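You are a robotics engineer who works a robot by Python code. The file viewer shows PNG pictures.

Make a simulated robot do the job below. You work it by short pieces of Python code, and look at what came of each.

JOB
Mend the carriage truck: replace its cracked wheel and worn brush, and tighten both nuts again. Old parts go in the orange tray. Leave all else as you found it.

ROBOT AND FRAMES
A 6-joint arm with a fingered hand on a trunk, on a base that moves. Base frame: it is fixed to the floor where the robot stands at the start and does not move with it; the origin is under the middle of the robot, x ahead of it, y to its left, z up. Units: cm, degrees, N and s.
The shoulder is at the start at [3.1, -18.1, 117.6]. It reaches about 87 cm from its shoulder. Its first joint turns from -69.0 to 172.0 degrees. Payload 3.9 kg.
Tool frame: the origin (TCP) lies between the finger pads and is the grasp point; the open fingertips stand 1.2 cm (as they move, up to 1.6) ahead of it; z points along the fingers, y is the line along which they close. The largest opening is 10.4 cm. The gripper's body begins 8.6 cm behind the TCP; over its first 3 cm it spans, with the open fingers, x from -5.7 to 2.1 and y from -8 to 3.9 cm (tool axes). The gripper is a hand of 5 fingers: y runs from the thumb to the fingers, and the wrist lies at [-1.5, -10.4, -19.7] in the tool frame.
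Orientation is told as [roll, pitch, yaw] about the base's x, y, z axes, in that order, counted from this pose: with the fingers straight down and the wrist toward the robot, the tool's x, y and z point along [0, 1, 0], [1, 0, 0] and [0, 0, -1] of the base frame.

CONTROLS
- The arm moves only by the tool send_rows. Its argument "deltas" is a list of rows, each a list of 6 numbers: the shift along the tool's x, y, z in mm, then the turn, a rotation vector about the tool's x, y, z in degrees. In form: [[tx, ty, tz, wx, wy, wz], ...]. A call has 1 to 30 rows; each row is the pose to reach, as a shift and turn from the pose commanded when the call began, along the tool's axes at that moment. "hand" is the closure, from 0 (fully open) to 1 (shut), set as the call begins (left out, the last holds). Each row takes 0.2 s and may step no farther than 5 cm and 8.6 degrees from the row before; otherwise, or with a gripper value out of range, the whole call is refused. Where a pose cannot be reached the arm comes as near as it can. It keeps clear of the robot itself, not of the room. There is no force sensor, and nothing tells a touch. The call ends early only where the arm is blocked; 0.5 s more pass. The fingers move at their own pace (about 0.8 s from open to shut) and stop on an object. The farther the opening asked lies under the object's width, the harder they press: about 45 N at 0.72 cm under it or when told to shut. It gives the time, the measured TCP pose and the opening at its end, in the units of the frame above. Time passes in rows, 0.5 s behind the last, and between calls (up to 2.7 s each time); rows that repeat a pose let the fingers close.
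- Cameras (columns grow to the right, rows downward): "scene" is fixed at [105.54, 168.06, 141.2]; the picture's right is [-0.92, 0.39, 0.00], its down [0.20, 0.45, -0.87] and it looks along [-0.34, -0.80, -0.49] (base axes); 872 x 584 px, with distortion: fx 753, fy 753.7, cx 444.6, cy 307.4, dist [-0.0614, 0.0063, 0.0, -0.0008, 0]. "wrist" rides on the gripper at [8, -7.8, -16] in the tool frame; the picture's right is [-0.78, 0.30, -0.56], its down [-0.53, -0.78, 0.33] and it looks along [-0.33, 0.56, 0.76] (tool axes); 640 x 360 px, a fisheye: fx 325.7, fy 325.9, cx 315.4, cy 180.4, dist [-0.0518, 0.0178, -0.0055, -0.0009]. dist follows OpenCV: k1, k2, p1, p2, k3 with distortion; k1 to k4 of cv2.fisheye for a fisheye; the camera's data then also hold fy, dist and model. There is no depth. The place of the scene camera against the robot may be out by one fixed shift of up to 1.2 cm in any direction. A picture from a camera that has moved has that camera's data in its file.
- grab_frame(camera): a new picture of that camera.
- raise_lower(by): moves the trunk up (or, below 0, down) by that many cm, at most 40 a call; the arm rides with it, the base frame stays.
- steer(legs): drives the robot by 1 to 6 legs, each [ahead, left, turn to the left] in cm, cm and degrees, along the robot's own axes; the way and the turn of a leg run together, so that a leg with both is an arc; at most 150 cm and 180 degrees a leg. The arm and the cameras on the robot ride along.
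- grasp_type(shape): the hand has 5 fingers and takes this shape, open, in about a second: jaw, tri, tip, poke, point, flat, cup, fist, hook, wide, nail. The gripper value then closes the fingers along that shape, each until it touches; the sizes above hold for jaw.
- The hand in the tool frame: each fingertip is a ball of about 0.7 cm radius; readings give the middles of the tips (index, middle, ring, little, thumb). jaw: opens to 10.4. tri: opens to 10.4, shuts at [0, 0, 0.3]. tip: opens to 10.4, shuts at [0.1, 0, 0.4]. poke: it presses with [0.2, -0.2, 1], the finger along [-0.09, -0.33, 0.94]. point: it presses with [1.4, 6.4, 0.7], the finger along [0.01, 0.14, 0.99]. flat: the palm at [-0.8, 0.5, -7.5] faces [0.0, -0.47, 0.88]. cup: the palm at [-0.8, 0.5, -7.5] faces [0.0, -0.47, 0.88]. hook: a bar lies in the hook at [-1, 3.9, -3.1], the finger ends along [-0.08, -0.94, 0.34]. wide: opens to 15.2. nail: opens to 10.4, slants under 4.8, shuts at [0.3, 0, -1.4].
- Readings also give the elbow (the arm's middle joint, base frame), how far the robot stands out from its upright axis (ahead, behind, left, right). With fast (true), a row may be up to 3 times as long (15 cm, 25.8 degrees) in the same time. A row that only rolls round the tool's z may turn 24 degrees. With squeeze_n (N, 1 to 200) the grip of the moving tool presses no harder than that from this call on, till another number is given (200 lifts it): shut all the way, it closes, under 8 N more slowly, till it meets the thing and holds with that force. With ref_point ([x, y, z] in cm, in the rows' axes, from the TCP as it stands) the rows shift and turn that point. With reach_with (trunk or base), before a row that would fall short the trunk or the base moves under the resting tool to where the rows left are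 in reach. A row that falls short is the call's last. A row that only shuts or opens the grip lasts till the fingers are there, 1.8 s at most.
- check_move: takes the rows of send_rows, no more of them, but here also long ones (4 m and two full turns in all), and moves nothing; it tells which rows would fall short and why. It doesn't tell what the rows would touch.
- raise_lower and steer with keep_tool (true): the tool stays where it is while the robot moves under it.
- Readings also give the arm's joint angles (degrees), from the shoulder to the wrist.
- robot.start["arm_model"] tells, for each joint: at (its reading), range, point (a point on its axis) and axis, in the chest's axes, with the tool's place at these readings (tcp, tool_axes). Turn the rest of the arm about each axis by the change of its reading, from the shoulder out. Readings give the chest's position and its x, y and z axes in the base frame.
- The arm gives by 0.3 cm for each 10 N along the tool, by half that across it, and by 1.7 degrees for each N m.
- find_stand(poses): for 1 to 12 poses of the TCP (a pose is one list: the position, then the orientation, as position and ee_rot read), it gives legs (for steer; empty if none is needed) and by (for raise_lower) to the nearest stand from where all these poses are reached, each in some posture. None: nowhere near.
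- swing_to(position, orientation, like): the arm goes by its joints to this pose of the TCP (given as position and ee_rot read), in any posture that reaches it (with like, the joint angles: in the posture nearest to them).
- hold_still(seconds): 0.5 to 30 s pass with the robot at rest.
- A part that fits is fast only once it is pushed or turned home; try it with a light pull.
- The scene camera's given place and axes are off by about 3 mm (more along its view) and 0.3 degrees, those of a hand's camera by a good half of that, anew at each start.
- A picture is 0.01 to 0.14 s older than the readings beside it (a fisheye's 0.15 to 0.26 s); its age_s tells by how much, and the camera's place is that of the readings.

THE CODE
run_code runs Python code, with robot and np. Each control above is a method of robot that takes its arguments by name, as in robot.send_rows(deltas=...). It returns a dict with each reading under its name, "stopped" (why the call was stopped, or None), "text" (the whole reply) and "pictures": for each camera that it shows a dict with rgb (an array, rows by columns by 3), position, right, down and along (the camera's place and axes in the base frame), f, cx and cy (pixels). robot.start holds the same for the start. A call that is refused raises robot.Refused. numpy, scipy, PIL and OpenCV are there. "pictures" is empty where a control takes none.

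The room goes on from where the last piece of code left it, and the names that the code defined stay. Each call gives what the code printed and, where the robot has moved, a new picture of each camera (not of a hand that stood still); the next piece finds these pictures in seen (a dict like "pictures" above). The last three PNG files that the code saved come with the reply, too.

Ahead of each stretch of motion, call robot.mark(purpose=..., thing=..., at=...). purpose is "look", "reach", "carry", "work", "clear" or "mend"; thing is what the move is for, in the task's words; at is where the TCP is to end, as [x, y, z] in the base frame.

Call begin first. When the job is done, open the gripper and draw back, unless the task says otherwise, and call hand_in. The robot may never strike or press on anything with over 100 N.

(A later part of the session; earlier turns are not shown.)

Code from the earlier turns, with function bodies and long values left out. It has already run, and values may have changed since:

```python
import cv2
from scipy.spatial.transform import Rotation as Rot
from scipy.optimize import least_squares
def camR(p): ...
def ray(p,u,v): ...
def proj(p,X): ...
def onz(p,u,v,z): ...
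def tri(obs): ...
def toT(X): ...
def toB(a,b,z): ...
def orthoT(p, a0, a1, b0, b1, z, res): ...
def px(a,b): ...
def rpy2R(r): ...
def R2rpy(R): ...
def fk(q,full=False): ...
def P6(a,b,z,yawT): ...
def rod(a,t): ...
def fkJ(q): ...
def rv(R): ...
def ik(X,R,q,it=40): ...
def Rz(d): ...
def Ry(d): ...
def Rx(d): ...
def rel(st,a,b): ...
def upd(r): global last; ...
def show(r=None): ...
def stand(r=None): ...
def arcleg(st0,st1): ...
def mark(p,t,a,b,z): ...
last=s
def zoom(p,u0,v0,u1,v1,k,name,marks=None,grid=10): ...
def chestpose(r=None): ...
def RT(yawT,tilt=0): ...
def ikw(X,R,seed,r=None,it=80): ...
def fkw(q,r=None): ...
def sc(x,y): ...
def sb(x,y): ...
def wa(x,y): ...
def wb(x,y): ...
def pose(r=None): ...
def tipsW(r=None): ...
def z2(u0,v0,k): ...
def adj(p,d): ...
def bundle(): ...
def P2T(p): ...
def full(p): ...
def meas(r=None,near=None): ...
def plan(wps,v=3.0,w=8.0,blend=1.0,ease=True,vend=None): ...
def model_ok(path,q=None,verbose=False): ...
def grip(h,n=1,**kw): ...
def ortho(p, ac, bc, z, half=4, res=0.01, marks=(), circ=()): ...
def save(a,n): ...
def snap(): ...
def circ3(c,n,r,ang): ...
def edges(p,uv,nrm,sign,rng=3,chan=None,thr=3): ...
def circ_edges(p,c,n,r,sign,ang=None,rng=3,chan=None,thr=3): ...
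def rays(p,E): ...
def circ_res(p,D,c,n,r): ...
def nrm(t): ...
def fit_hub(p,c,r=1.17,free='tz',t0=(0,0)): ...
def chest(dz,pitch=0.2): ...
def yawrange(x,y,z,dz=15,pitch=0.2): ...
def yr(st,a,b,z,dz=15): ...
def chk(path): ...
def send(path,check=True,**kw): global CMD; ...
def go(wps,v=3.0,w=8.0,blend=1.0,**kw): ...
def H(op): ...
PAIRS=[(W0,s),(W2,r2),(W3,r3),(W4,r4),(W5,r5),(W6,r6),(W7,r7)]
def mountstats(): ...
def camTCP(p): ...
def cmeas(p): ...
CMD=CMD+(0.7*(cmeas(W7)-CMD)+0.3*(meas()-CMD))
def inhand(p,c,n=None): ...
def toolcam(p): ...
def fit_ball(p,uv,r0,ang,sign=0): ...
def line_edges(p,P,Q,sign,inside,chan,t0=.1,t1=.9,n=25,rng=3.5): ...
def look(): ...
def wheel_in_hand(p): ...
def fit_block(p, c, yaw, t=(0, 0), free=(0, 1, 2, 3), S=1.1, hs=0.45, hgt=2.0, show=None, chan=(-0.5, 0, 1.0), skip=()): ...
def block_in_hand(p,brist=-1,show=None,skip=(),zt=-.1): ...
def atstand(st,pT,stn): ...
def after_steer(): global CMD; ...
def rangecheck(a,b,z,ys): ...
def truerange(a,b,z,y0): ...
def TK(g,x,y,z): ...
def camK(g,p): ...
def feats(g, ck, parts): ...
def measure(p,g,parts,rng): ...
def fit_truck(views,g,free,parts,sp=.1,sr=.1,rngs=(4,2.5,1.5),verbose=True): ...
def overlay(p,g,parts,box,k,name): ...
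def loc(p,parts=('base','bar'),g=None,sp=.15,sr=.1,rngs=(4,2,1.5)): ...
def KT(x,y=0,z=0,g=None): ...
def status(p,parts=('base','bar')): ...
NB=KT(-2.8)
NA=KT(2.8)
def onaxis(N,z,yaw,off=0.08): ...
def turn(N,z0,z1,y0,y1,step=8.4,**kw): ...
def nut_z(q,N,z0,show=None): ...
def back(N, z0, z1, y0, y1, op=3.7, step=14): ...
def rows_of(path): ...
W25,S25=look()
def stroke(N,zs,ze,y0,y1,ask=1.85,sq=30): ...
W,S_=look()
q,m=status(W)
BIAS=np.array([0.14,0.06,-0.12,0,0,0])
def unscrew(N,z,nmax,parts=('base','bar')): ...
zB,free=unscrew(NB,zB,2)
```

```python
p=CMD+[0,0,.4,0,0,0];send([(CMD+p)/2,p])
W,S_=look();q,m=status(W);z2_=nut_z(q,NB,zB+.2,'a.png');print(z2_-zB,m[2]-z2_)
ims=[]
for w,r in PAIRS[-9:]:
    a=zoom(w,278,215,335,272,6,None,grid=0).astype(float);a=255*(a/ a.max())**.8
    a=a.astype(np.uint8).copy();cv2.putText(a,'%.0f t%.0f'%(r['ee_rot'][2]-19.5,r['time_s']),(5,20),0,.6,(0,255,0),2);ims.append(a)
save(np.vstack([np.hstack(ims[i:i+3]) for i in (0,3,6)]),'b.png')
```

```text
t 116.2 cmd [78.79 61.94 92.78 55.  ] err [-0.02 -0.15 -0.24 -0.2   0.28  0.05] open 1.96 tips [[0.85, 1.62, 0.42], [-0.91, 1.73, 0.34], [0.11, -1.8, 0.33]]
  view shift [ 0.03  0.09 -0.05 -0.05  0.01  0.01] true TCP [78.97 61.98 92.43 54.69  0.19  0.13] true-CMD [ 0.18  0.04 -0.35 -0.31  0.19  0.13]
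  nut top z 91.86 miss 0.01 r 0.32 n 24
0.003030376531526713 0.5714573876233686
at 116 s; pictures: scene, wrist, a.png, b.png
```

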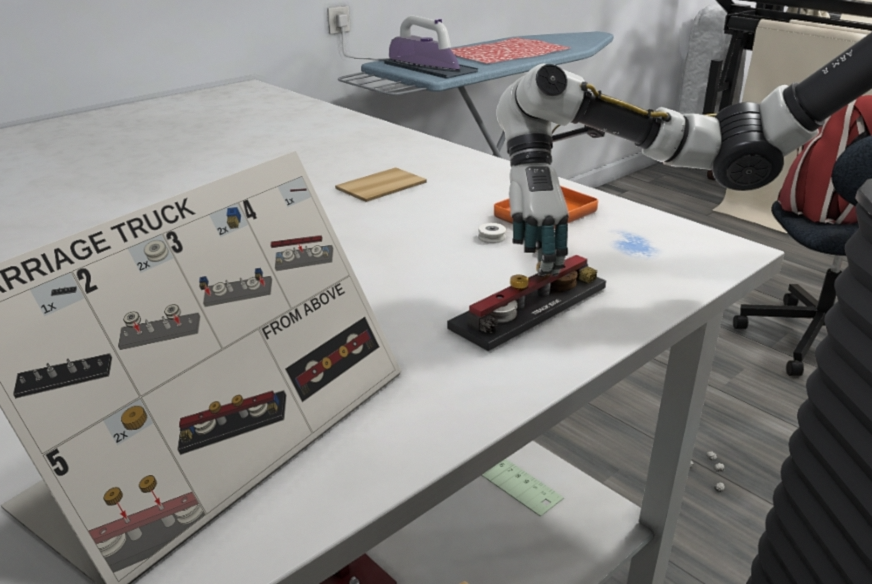

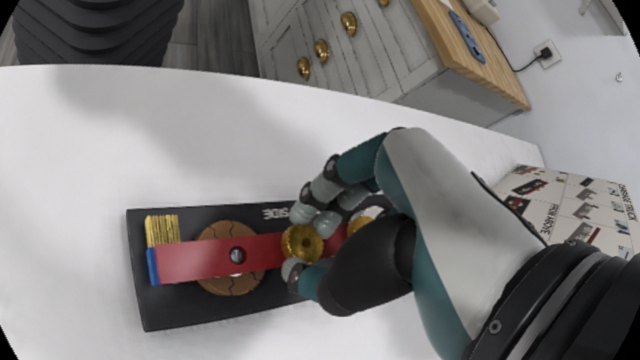

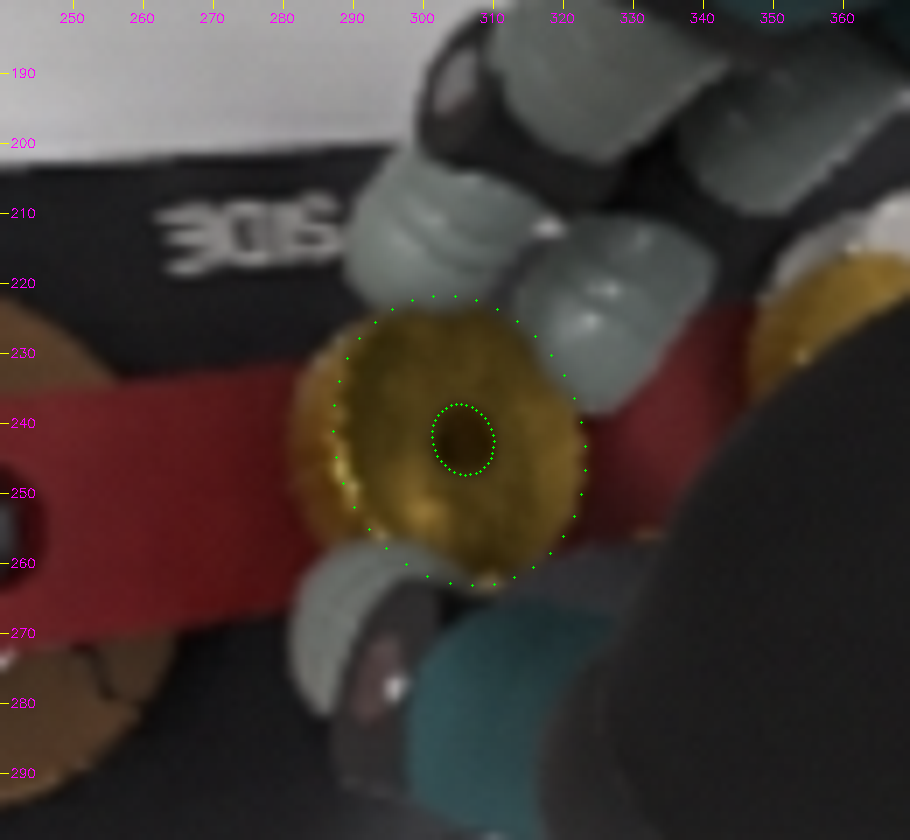

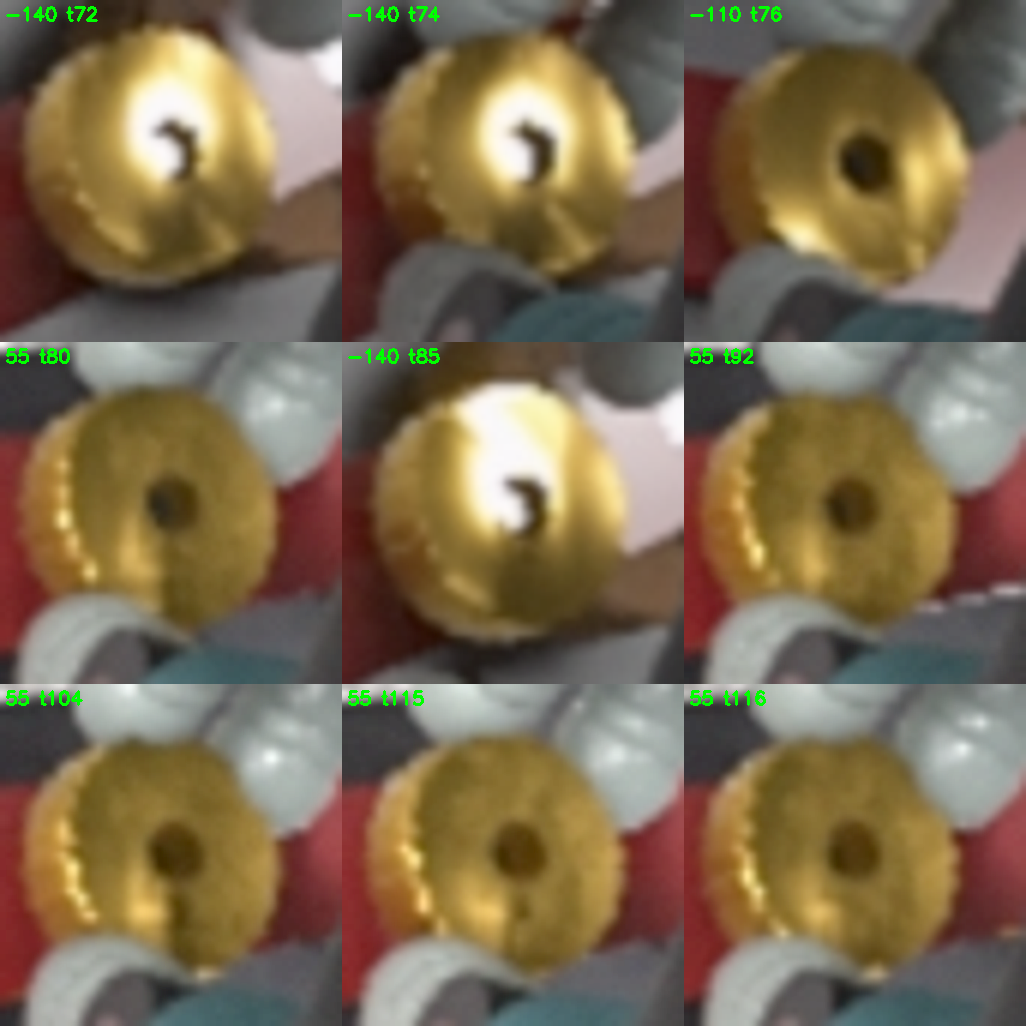

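```python
def ramp(y0,y1,step):
    n=int(np.ceil(abs(y1-y0)/step))+1;u=np.r_[0.5,np.ones(n-2),0.5];return np.cumsum(u)/u.sum()
def zc(yaw): return -0.15*(55-yaw)/195   # the hand rides a little higher at the low end of the turn
def back(N,z1,y0,y1,op=3.7,step=16):
    z0=CMD[2]+BIAS[2]-zc(y0);u=ramp(y0,y1,step)
    path=[CMD.copy()]*2+[onaxis(N,z0+(z1-z0)*min(1,2*t)+zc(y0+(y1-y0)*t),y0+(y1-y0)*t) for t in u]
    return send(path,hand=H(op),fast=True)
def stroke(N,zs,rise,pull,y0,y1,ask=1.85,sq=30,step=11):
    u=ramp(y0,y1,step)
    path=[onaxis(N,zs+zc(y0),y0)]*4+[onaxis(N,zs+zc(y0+(y1-y0)*t)+rise*t+pull*np.clip((t-.7)/.3,0,1),y0+(y1-y0)*t) for t in u]
    return send(path,hand=H(ask),squeeze_n=sq,fast=True)
NST={'B':4,'A':0}
def unscrew(N,key,z,nmax,parts=('base','bar'),pull=0.4):
    global W,S_,q,m
    for i in range(nmax):
        zs=max(91.95,z+0.05)
        back(N,zs,55,-140)
        stroke(N,zs,0.055,pull,-140,55);NST[key]+=1
        W,S_=look();q,m=status(W,parts);z2_=nut_z(q,N,z+.1,'a.png')
        zoom(S_,470,215,610,325,8,'b.png')
        print('   stroke',NST[key],'rise %.2f, top below TCP %.2f'%(z2_-z,m[2]-z2_))
        free=z2_-z>0.17;z=z2_
        if free or last['opening']<1.7: break
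    return z,free
zB,free=unscrew(NB,'B',zB,3)
```

```text
t 120.5 cmd [  78.9    62.05   91.92 -140.  ] err [ 0.28  0.1  -0.1  -0.    0.17  0.27] open 3.68 tips [[0.78, 2.63, 0.48], [-0.87, 2.62, 0.37], [-0.01, -2.65, 0.28]]
t 126.2 cmd [78.79 61.94 92.53 55.  ] err [ 0.02 -0.16 -0.04  0.2   0.25 -0.17] open 1.92 tips [[0.79, 1.64, 0.52], [-0.89, 1.71, 0.41], [0.02, -1.79, 0.32]]
  view shift [-0.01  0.13 -0.07 -0.06  0.02 -0.04] true TCP [79.03 62.02 92.41 55.01  0.19 -0.15] true-CMD [ 0.23  0.09 -0.12  0.01  0.19 -0.15]
  nut top z 91.92 miss -0.00 r 0.30 n 24
   stroke 5 rise 0.06, top below TCP 0.49
t 130.5 cmd [  78.9    62.05   91.94 -140.  ] err [ 0.02 -0.05 -0.05  0.1   0.01  0.14] open 3.74 tips [[0.92, 2.61, 0.42], [-0.88, 2.5, 0.43], [0.06, -2.73, 0.37]]
t 136.5 cmd [78.79 61.94 92.54 55.  ] err [ 0.08 -0.11  0.1   0.2   0.42  0.08] open 2.06 tips [[0.87, 1.51, 0.42], [-0.93, 1.7, 0.34], [0.03, -1.78, 0.28]]
  view shift [ 0.09  0.26 -0.1   0.01  0.02 -0.09] true TCP [79.06 62.08 92.58 55.04  0.24  0.02] true-CMD [0.27 0.15 0.04 0.04 0.24 0.02]
  nut top z 92.49 miss 0.00 r 0.29 n 22
   stroke 6 rise 0.57, top below TCP 0.10
at 136 s; pictures: scene, wrist, a.png, b.png
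```

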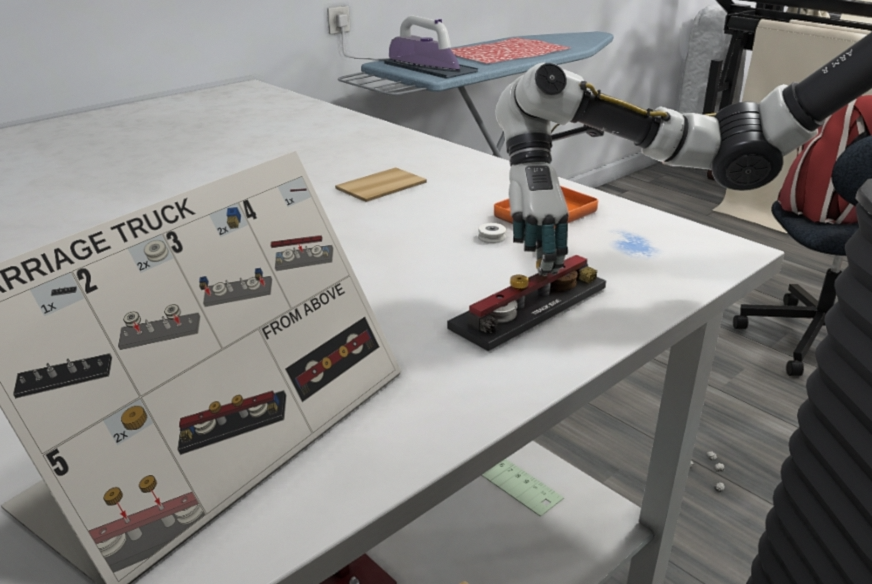

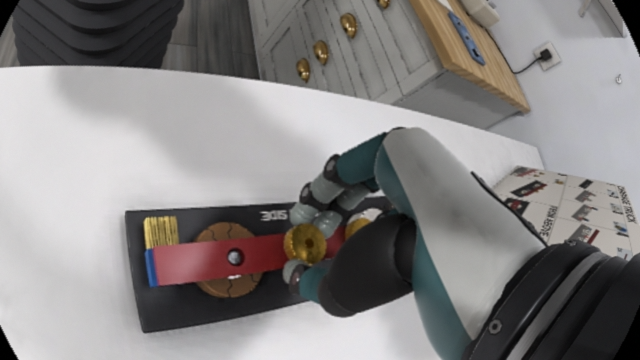

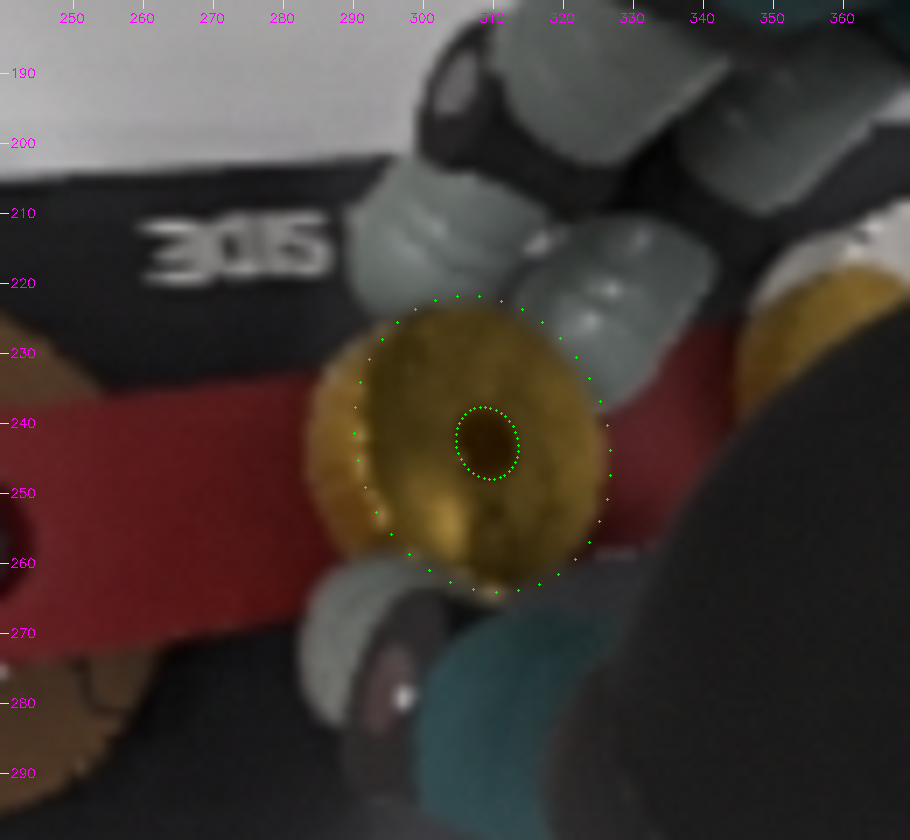

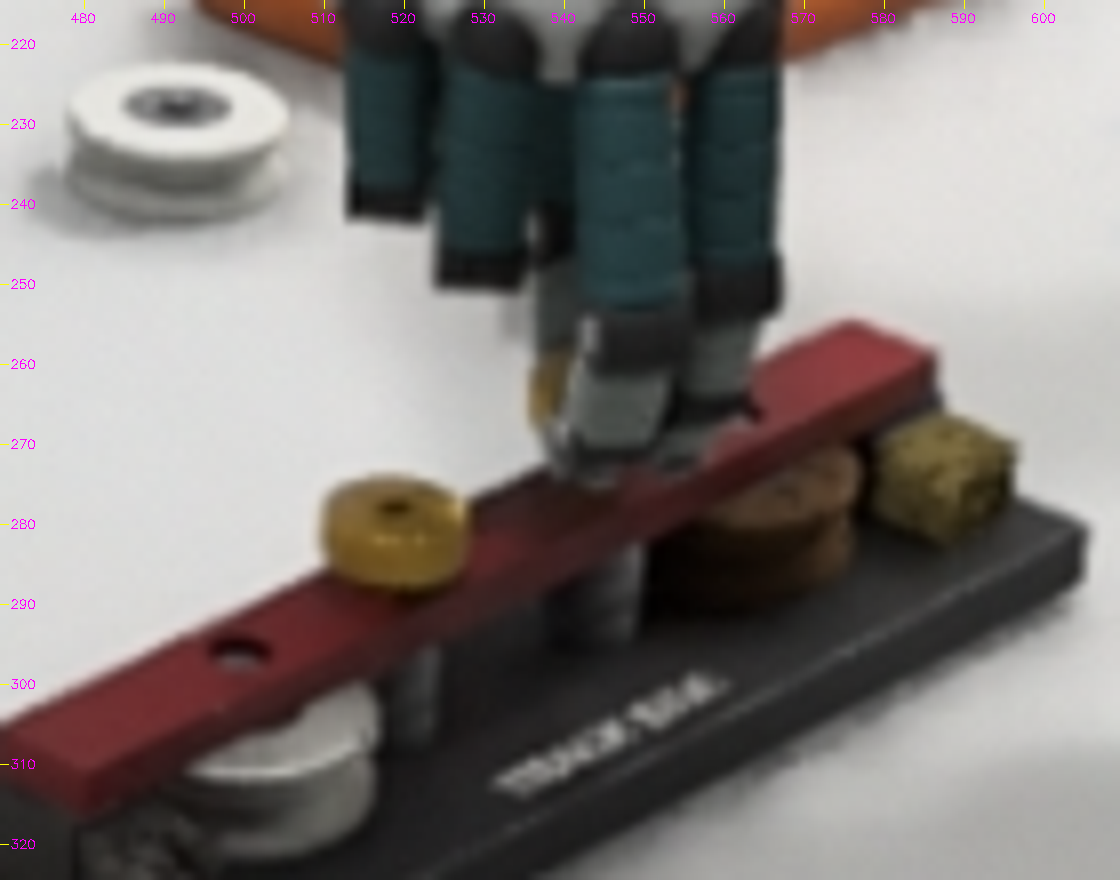

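```python
mark('carry','first nut',78.5,71,87.4)
p0=CMD.copy()
go([p0+[0,0,2.4,0,0,0],[78.5,70.5,94,50],[78.5,71,87.9,50]],v=[1.0,2.5,2.0],blend=0.9)
W,S_=look();q,m=status(W)
def nut_in_hand(p,zt=0.2,show=None):
    TCm=toolcam(p);c=np.array([0,0.08,zt]);
    for it in range(2):
        E=circ_edges(TCm,c,[0,0,1.],.317,+1,ang=np.arange(0,360,15),rng=3.5 if it==0 else 2,chan=(.6,.6,-.8),thr=1.5);D=rays(TCm,E)
        o=least_squares(lambda x:circ_res(TCm,D,np.r_[x[:2],zt],np.array([0,0,1.]),x[2]),[c[0],c[1],.317],loss='soft_l1',f_scale=.02);c=np.r_[o.x[:2],zt]
    print('  nut hole in hand',c,'px',proj(TCm,c)[0],'r %.2f'%o.x[2],len(E))
    if show: zoom(p,240,180,370,300,7,show,marks=np.vstack([proj(TCm,circ3(c,[0,0,1],r,np.radians(np.arange(0,360,10)))) for r in (.317,1.3)]))
    return c
nut_in_hand(W,.1,'a.png')
zoom(S_,490,240,660,360,7,'b.png');0
```

```text
t 139.4 cmd [78.5 71.  87.9 50. ] err [ 0.02 -0.09 -0.02  0.3   0.04  0.36] open 1.85 tips [[0.87, 1.51, 0.42], [-0.89, 1.65, 0.35], [-0.04, -1.76, 0.36]]
  view shift [-0.    0.19 -0.05  0.03  0.01  0.  ] true TCP [78.69 70.97 87.72 50.19 -0.08  0.23] true-CMD [ 0.19 -0.03 -0.18  0.19 -0.08  0.23]
  nut hole in hand [ 0.04 -0.13  0.1 ] px [308.93 243.83] r 0.30 22
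at 139 s; pictures: scene, wrist, a.png, b.png
```

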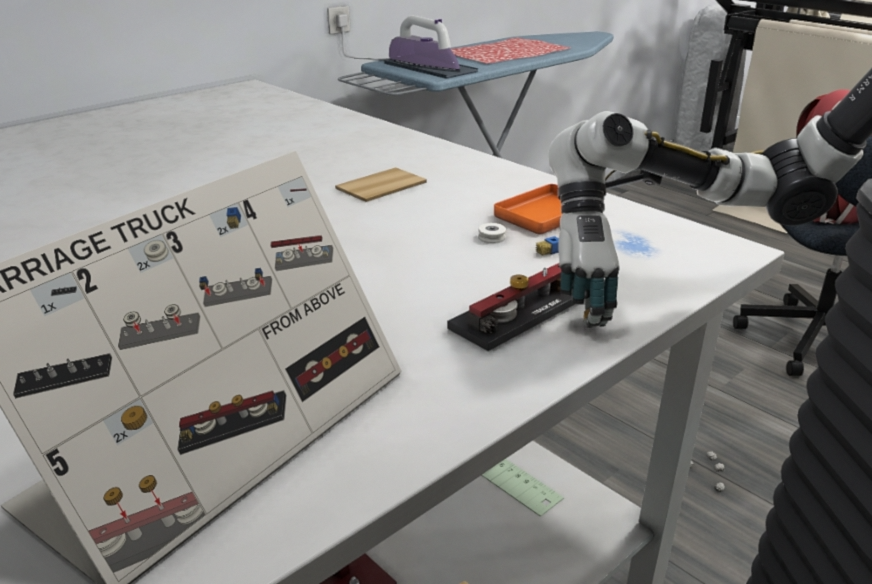

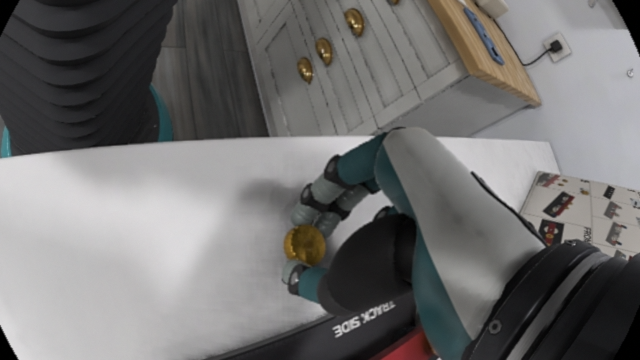

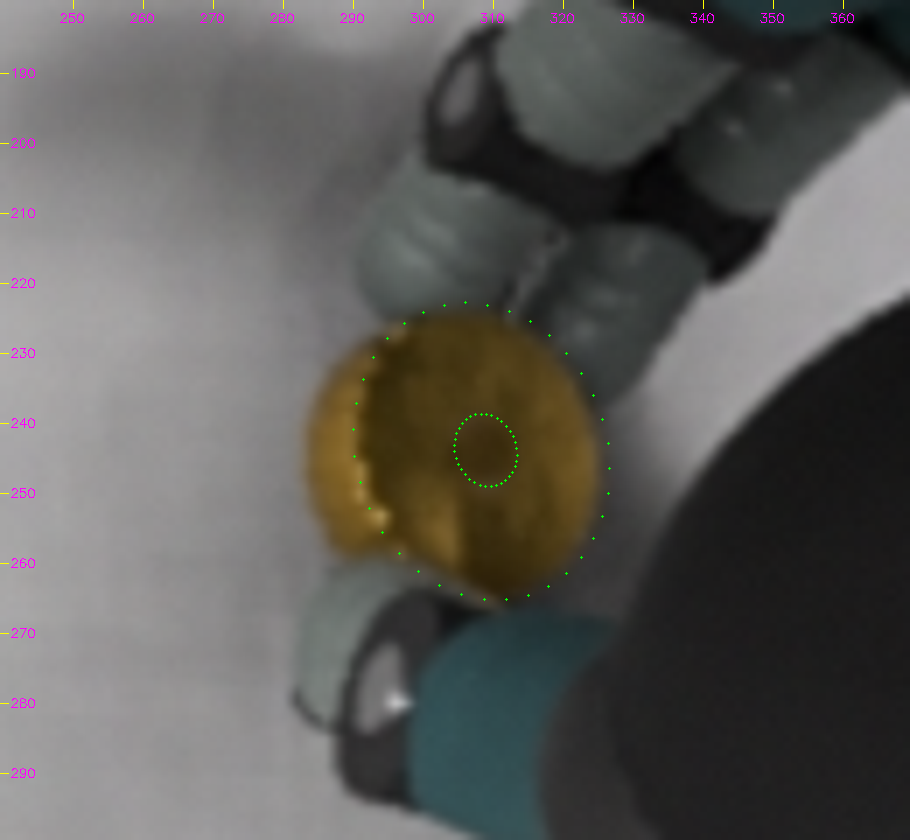

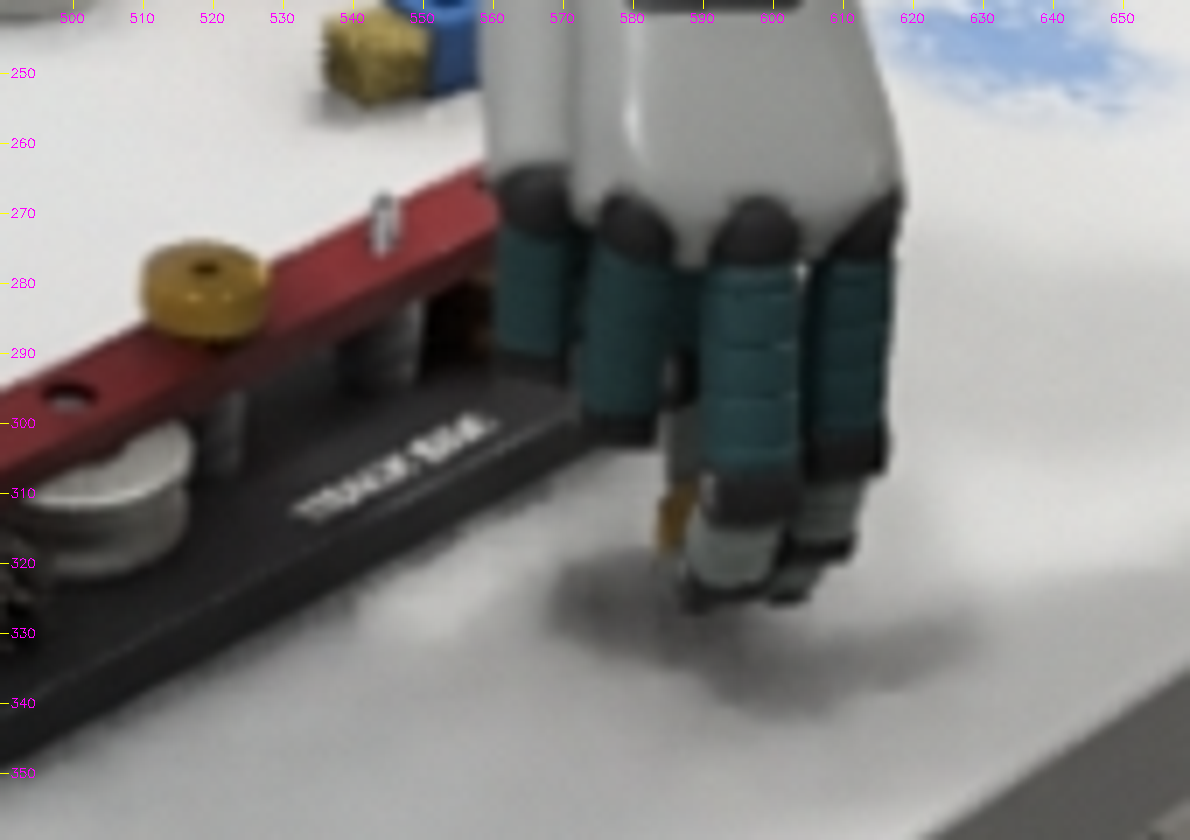

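```python
p=CMD+[0,0,-.38,0,0,0];send([(CMD+p)/2,p])
W,S_=look();q,m=status(W);PUT_B=CMD.copy()
mark('clear','first nut',78.5,71,93)
send([CMD]*2,hand=H(3.9))
mark('reach','second nut',NA[0],NA[1],92)
go([[78.5,71,93.5,40],onaxis(NA,94.5,-120),onaxis(NA,93.6,-140)],v=[2.0,3,1.5],w=12,blend=1.0,fast=True)
W,S_=look();q,m=status(W);nut_z(q,NA,91.62,'a.png')
zoom(S_,490,240,660,360,7,'b.png');0
```

```text
t 140.4 cmd [78.5  71.   87.52 50.  ] err [ 0.24 -0.03 -0.08  0.3   0.11  0.29] open 1.67 tips [[0.92, 1.45, 0.53], [-0.78, 1.6, 0.47], [0.0, -1.87, 0.35]]
  view shift [-0.    0.1  -0.02  0.01  0.    0.  ] true TCP [78.89 71.08 87.31 50.14  0.01  0.26] true-CMD [ 0.39  0.08 -0.21  0.14  0.01  0.26]
t 141.9 cmd [78.5  71.   87.52 50.  ] err [ 0.11 -0.02 -0.04  0.3  -0.03  0.28] open 3.77 tips [[0.89, 2.68, 0.39], [-0.81, 2.7, 0.39], [0.02, -2.82, 0.32]]
t 146.5 cmd [  84.5    62.11   93.72 -140.  ] err [ 0.03 -0.06 -0.03  0.   -0.12  0.29] open 3.77 tips [[0.89, 2.68, 0.39], [-0.81, 2.7, 0.39], [0.02, -2.82, 0.32]]
  view shift [-0.02  0.07  0.06  0.01  0.    0.19] true TCP [  84.58   62.24   93.78 -139.9    -0.06    0.31] true-CMD [ 0.08  0.13  0.06  0.1  -0.06  0.31]
  nut top z 91.66 miss 0.07 r 0.29 n 22
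at 146 s; pictures: scene, wrist, a.png, b.png
```

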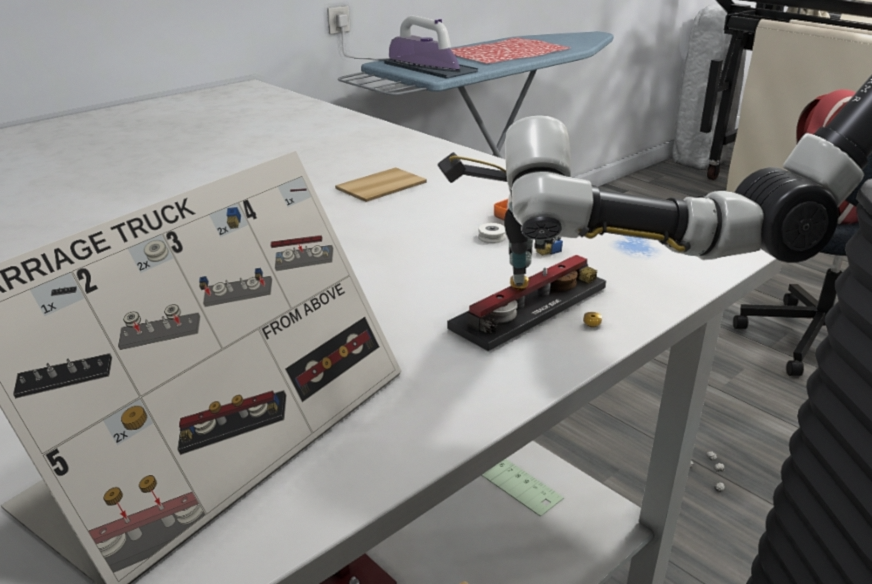

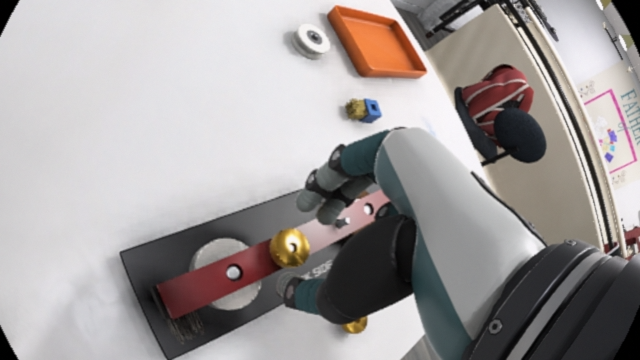

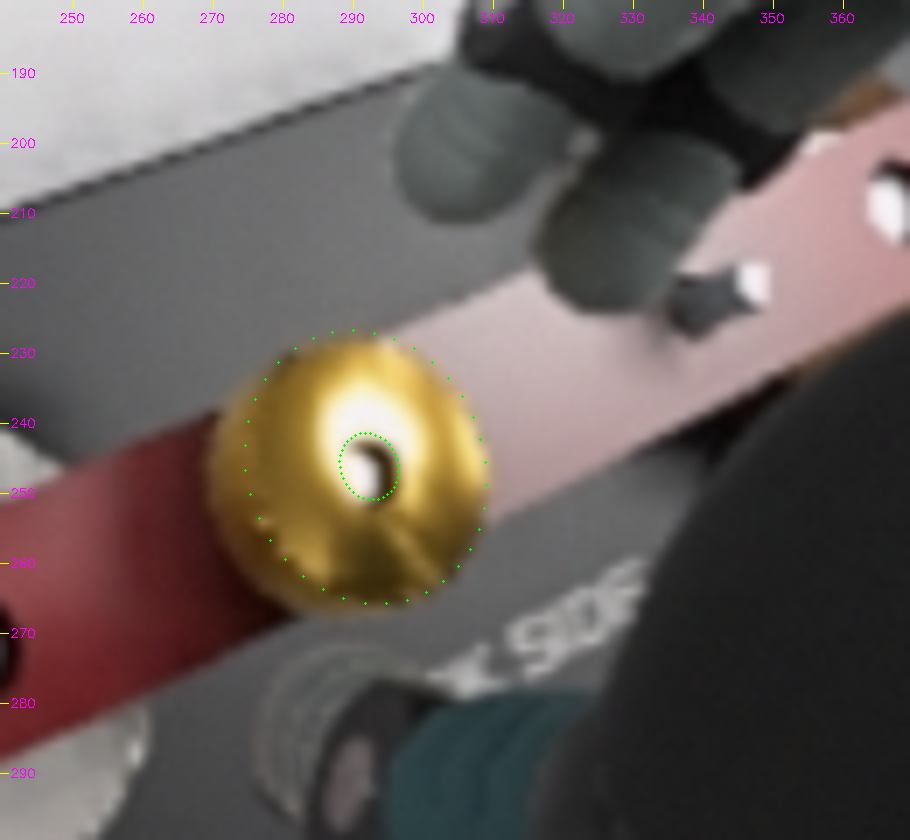

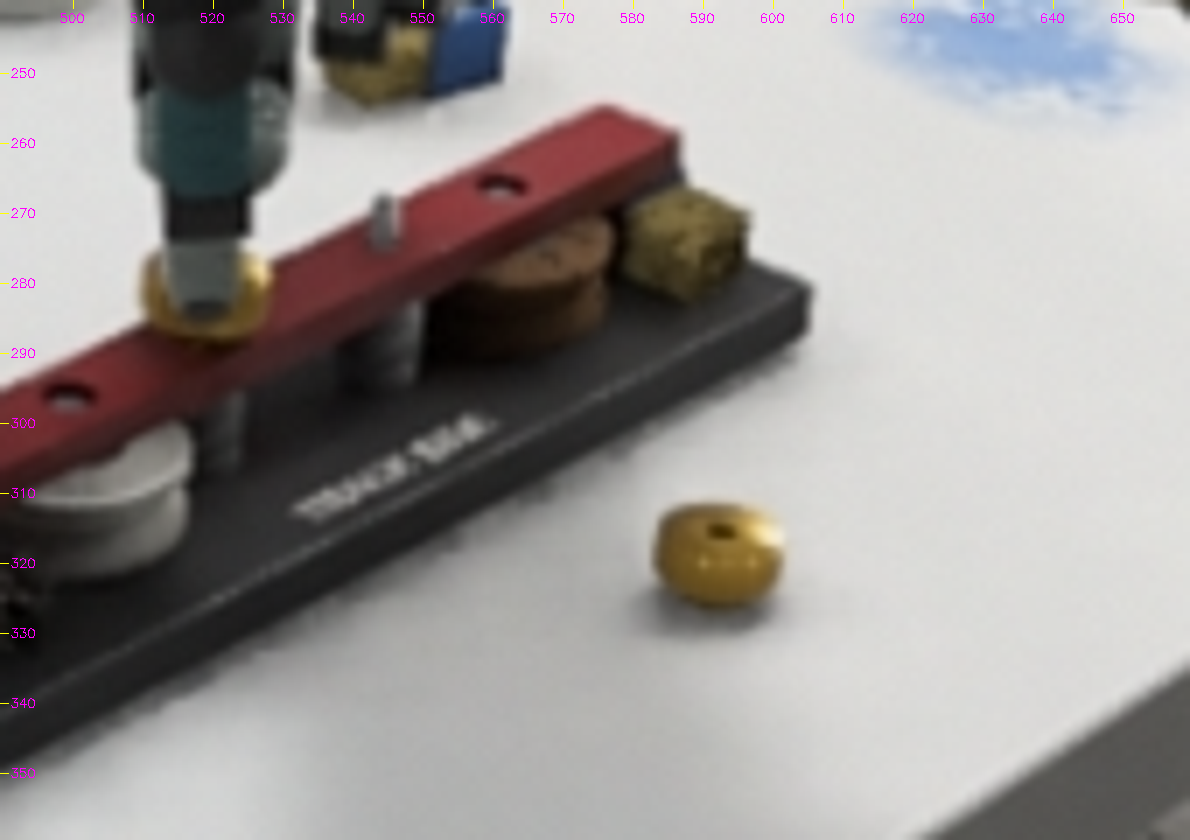

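```python
go([onaxis(NA,91.97+zc(-140),-140)],v=1.0,blend=.5)
mark('work','second nut',NA[0],NA[1],92)
stroke(NA,91.97,0.055,0.0,-140,55,step=9);NST['A']=1
W,S_=look();q,m=status(W);zA=nut_z(q,NA,91.7,'a.png')
if 91.6<zA<91.8 and last['opening']>1.7:
    zA,free=unscrew(NA,'A',zA,3,pull=0.0)
```

```text
t 147.4 cmd [  84.5    62.11   91.94 -140.  ] err [ 0.15 -0.02 -0.2   0.1   0.02  0.28] open 3.77 tips [[0.89, 2.68, 0.39], [-0.81, 2.7, 0.39], [0.02, -2.82, 0.32]]
t 153.7 cmd [84.39 61.99 92.15 55.  ] err [ 0.1  -0.01 -0.04  0.2  -0.28 -0.05] open 2.02 tips [[0.91, 1.56, 0.44], [-0.95, 1.55, 0.39], [-0.03, -1.94, 0.23]]
  view shift [-0.2   0.14 -0.12  0.02 -0.02 -0.22] true TCP [84.68 62.11 91.98 54.88 -0.17  0.02] true-CMD [ 0.28  0.12 -0.16 -0.12 -0.17  0.02]
  nut top z 91.66 miss -0.02 r 0.31 n 24
t 158.1 cmd [  84.5    62.11   91.92 -140.  ] err [ 0.1  -0.01 -0.06  0.   -0.27  0.17] open 3.71 tips [[1.0, 2.6, 0.41], [-0.82, 2.63, 0.42], [-0.06, -2.69, 0.28]]
t 163.8 cmd [84.39 61.99 92.13 55.  ] err [ 0.23 -0.07 -0.17 -0.    0.02 -0.14] open 1.87 tips [[0.97, 1.55, 0.37], [-0.87, 1.57, 0.45], [-0.05, -1.95, 0.28]]
  view shift [-0.07  0.28 -0.09 -0.09 -0.06 -0.18] true TCP [84.62 62.14 91.95 54.79  0.01 -0.03] true-CMD [ 0.22  0.15 -0.17 -0.21  0.01 -0.03]
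  nut top z 91.75 miss -0.01 r 0.31 n 24
   stroke 2 rise 0.08, top below TCP 0.21
t 168.2 cmd [  84.5    62.11   91.92 -140.  ] err [-0.   -0.04 -0.09 -0.2   0.08  0.06] open 3.62 tips [[0.87, 2.56, 0.36], [-0.9, 2.64, 0.41], [0.04, -2.6, 0.23]]
t 173.7 cmd [84.39 61.99 92.13 55.  ] err [-0.05 -0.03 -0.18  0.    0.22 -0.03] open 1.91 tips [[0.91, 1.69, 0.39], [-0.85, 1.75, 0.47], [0.02, -1.7, 0.31]]
  view shift [-0.03  0.13 -0.03 -0.11 -0.07 -0.11] true TCP [84.6  62.02 92.   54.85  0.22 -0.  ] true-CMD [ 0.2   0.03 -0.12 -0.15  0.22 -0.  ]
  nut top z 91.78 miss 0.01 r 0.32 n 24
   stroke 3 rise 0.04, top below TCP 0.22
t 178.3 cmd [  84.5    62.11   91.92 -140.  ] err [-0.01 -0.12 -0.02  0.1  -0.21  0.09] open 3.58 tips [[0.84, 2.58, 0.44], [-0.94, 2.56, 0.32], [-0.08, -2.75, 0.31]]
t 184.0 cmd [84.39 61.99 92.13 55.  ] err [ 0.15 -0.15 -0.18  0.1   0.08 -0.06] open 1.89 tips [[0.9, 1.59, 0.36], [-0.88, 1.69, 0.37], [0.04, -1.69, 0.27]]
  view shift [-0.03  0.1  -0.   -0.14 -0.08 -0.09] true TCP [84.55 62.   91.99 54.97  0.01  0.03] true-CMD [ 0.16  0.01 -0.13 -0.03  0.01  0.03]
  nut top z 91.84 miss 0.00 r 0.31 n 24
   stroke 4 rise 0.06, top below TCP 0.15
at 184 s; pictures: scene, wrist, a.png, b.png
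```

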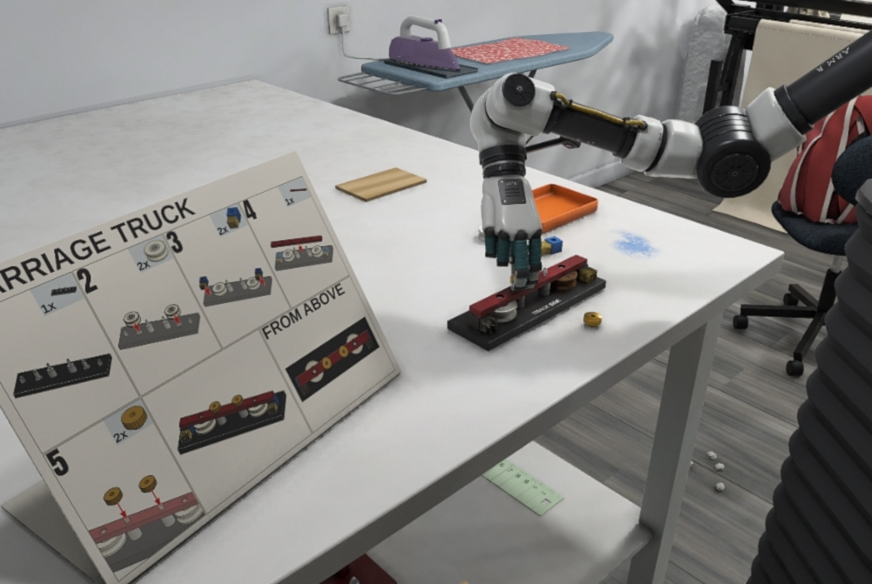

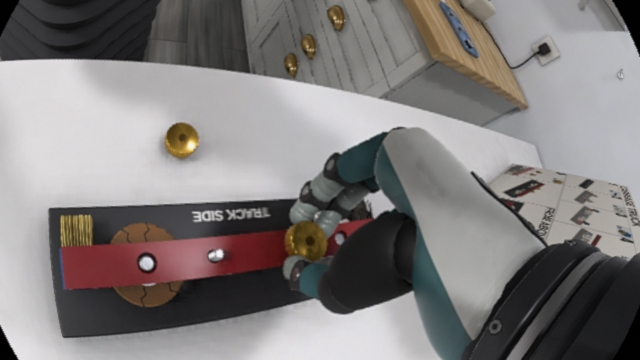

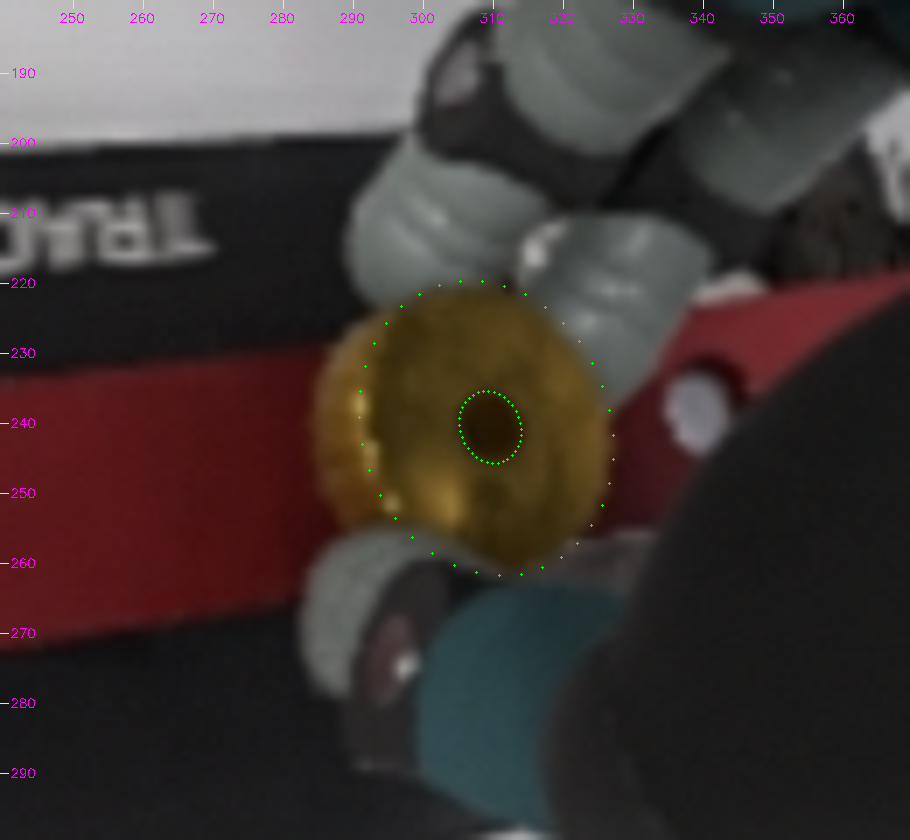

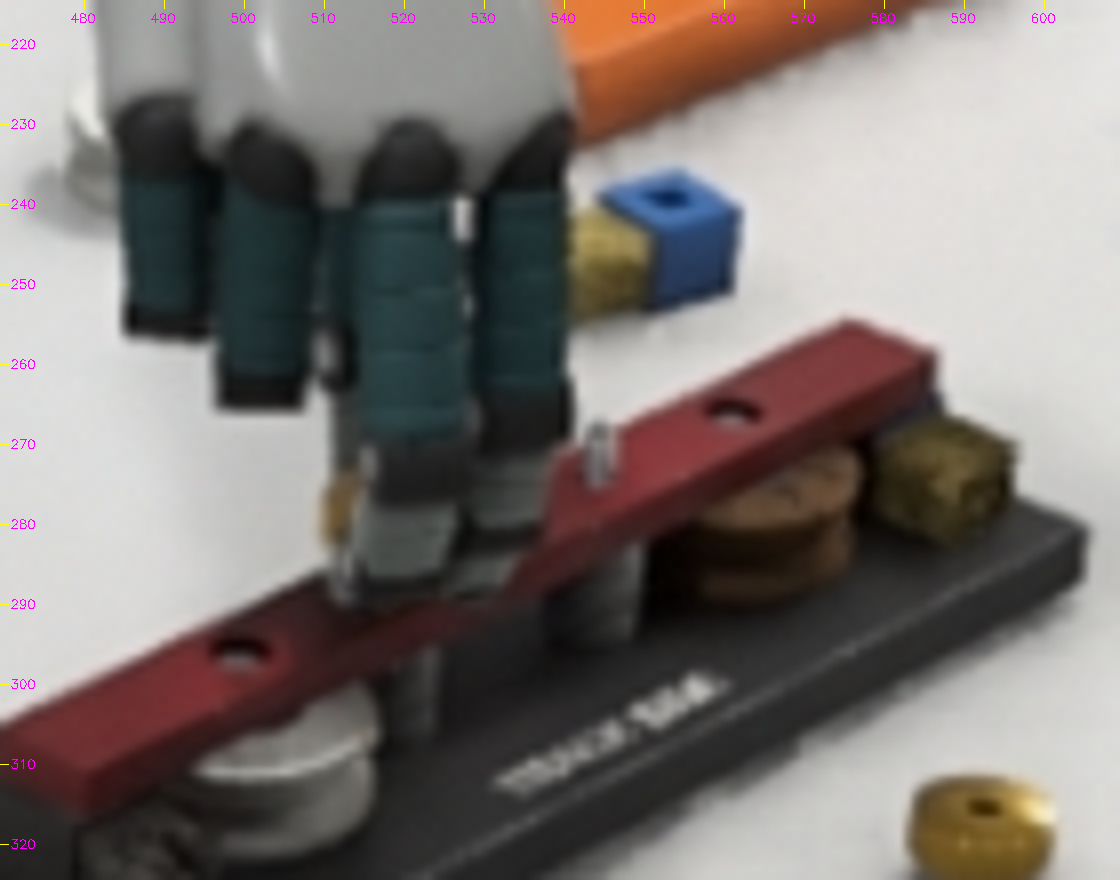

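```python
zA,free=unscrew(NA,'A',zA,1,pull=0.0)
zA,free=unscrew(NA,'A',zA,1,pull=0.4);print(free)
```

```text
t 188.6 cmd [  84.5    62.11   91.92 -140.  ] err [ 0.12 -0.06 -0.19  0.1  -0.22 -0.05] open 3.62 tips [[0.82, 2.6, 0.41], [-0.8, 2.53, 0.36], [0.0, -2.64, 0.34]]
t 194.3 cmd [84.39 61.99 92.13 55.  ] err [ 0.03 -0.02 -0.17  0.    0.16 -0.11] open 1.92 tips [[0.92, 1.59, 0.48], [-0.84, 1.6, 0.38], [0.06, -1.74, 0.3]]
  view shift [-0.02  0.24 -0.08 -0.09 -0.02 -0.19] true TCP [84.59 62.05 91.94 54.76  0.06 -0.12] true-CMD [ 0.2   0.06 -0.18 -0.24  0.06 -0.12]
  nut top z 91.91 miss -0.00 r 0.31 n 23
   stroke 5 rise 0.07, top below TCP 0.03
t 198.8 cmd [  84.5    62.11   91.93 -140.  ] err [ 0.05 -0.12 -0.09 -0.3  -0.22 -0.05] open 3.65 tips [[0.94, 2.49, 0.42], [-0.86, 2.52, 0.34], [-0.03, -2.71, 0.3]]
t 204.6 cmd [84.39 61.99 92.54 55.  ] err [ 0.03 -0.18 -0.12  0.3   0.19 -0.25] open 1.92 tips [[0.76, 1.56, 0.41], [-0.87, 1.58, 0.4], [-0.08, -1.81, 0.26]]
  view shift [-0.11  0.12  0.01  0.18  0.1  -0.09] true TCP [84.62 61.98 92.4  55.15  0.3  -0.18] true-CMD [ 0.23 -0.01 -0.14  0.15  0.3  -0.18]
  nut top z 92.38 miss 0.05 r 0.31 n 24
   stroke 6 rise 0.47, top below TCP 0.02
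True
at 205 s; pictures: scene, wrist, a.png, b.png
```

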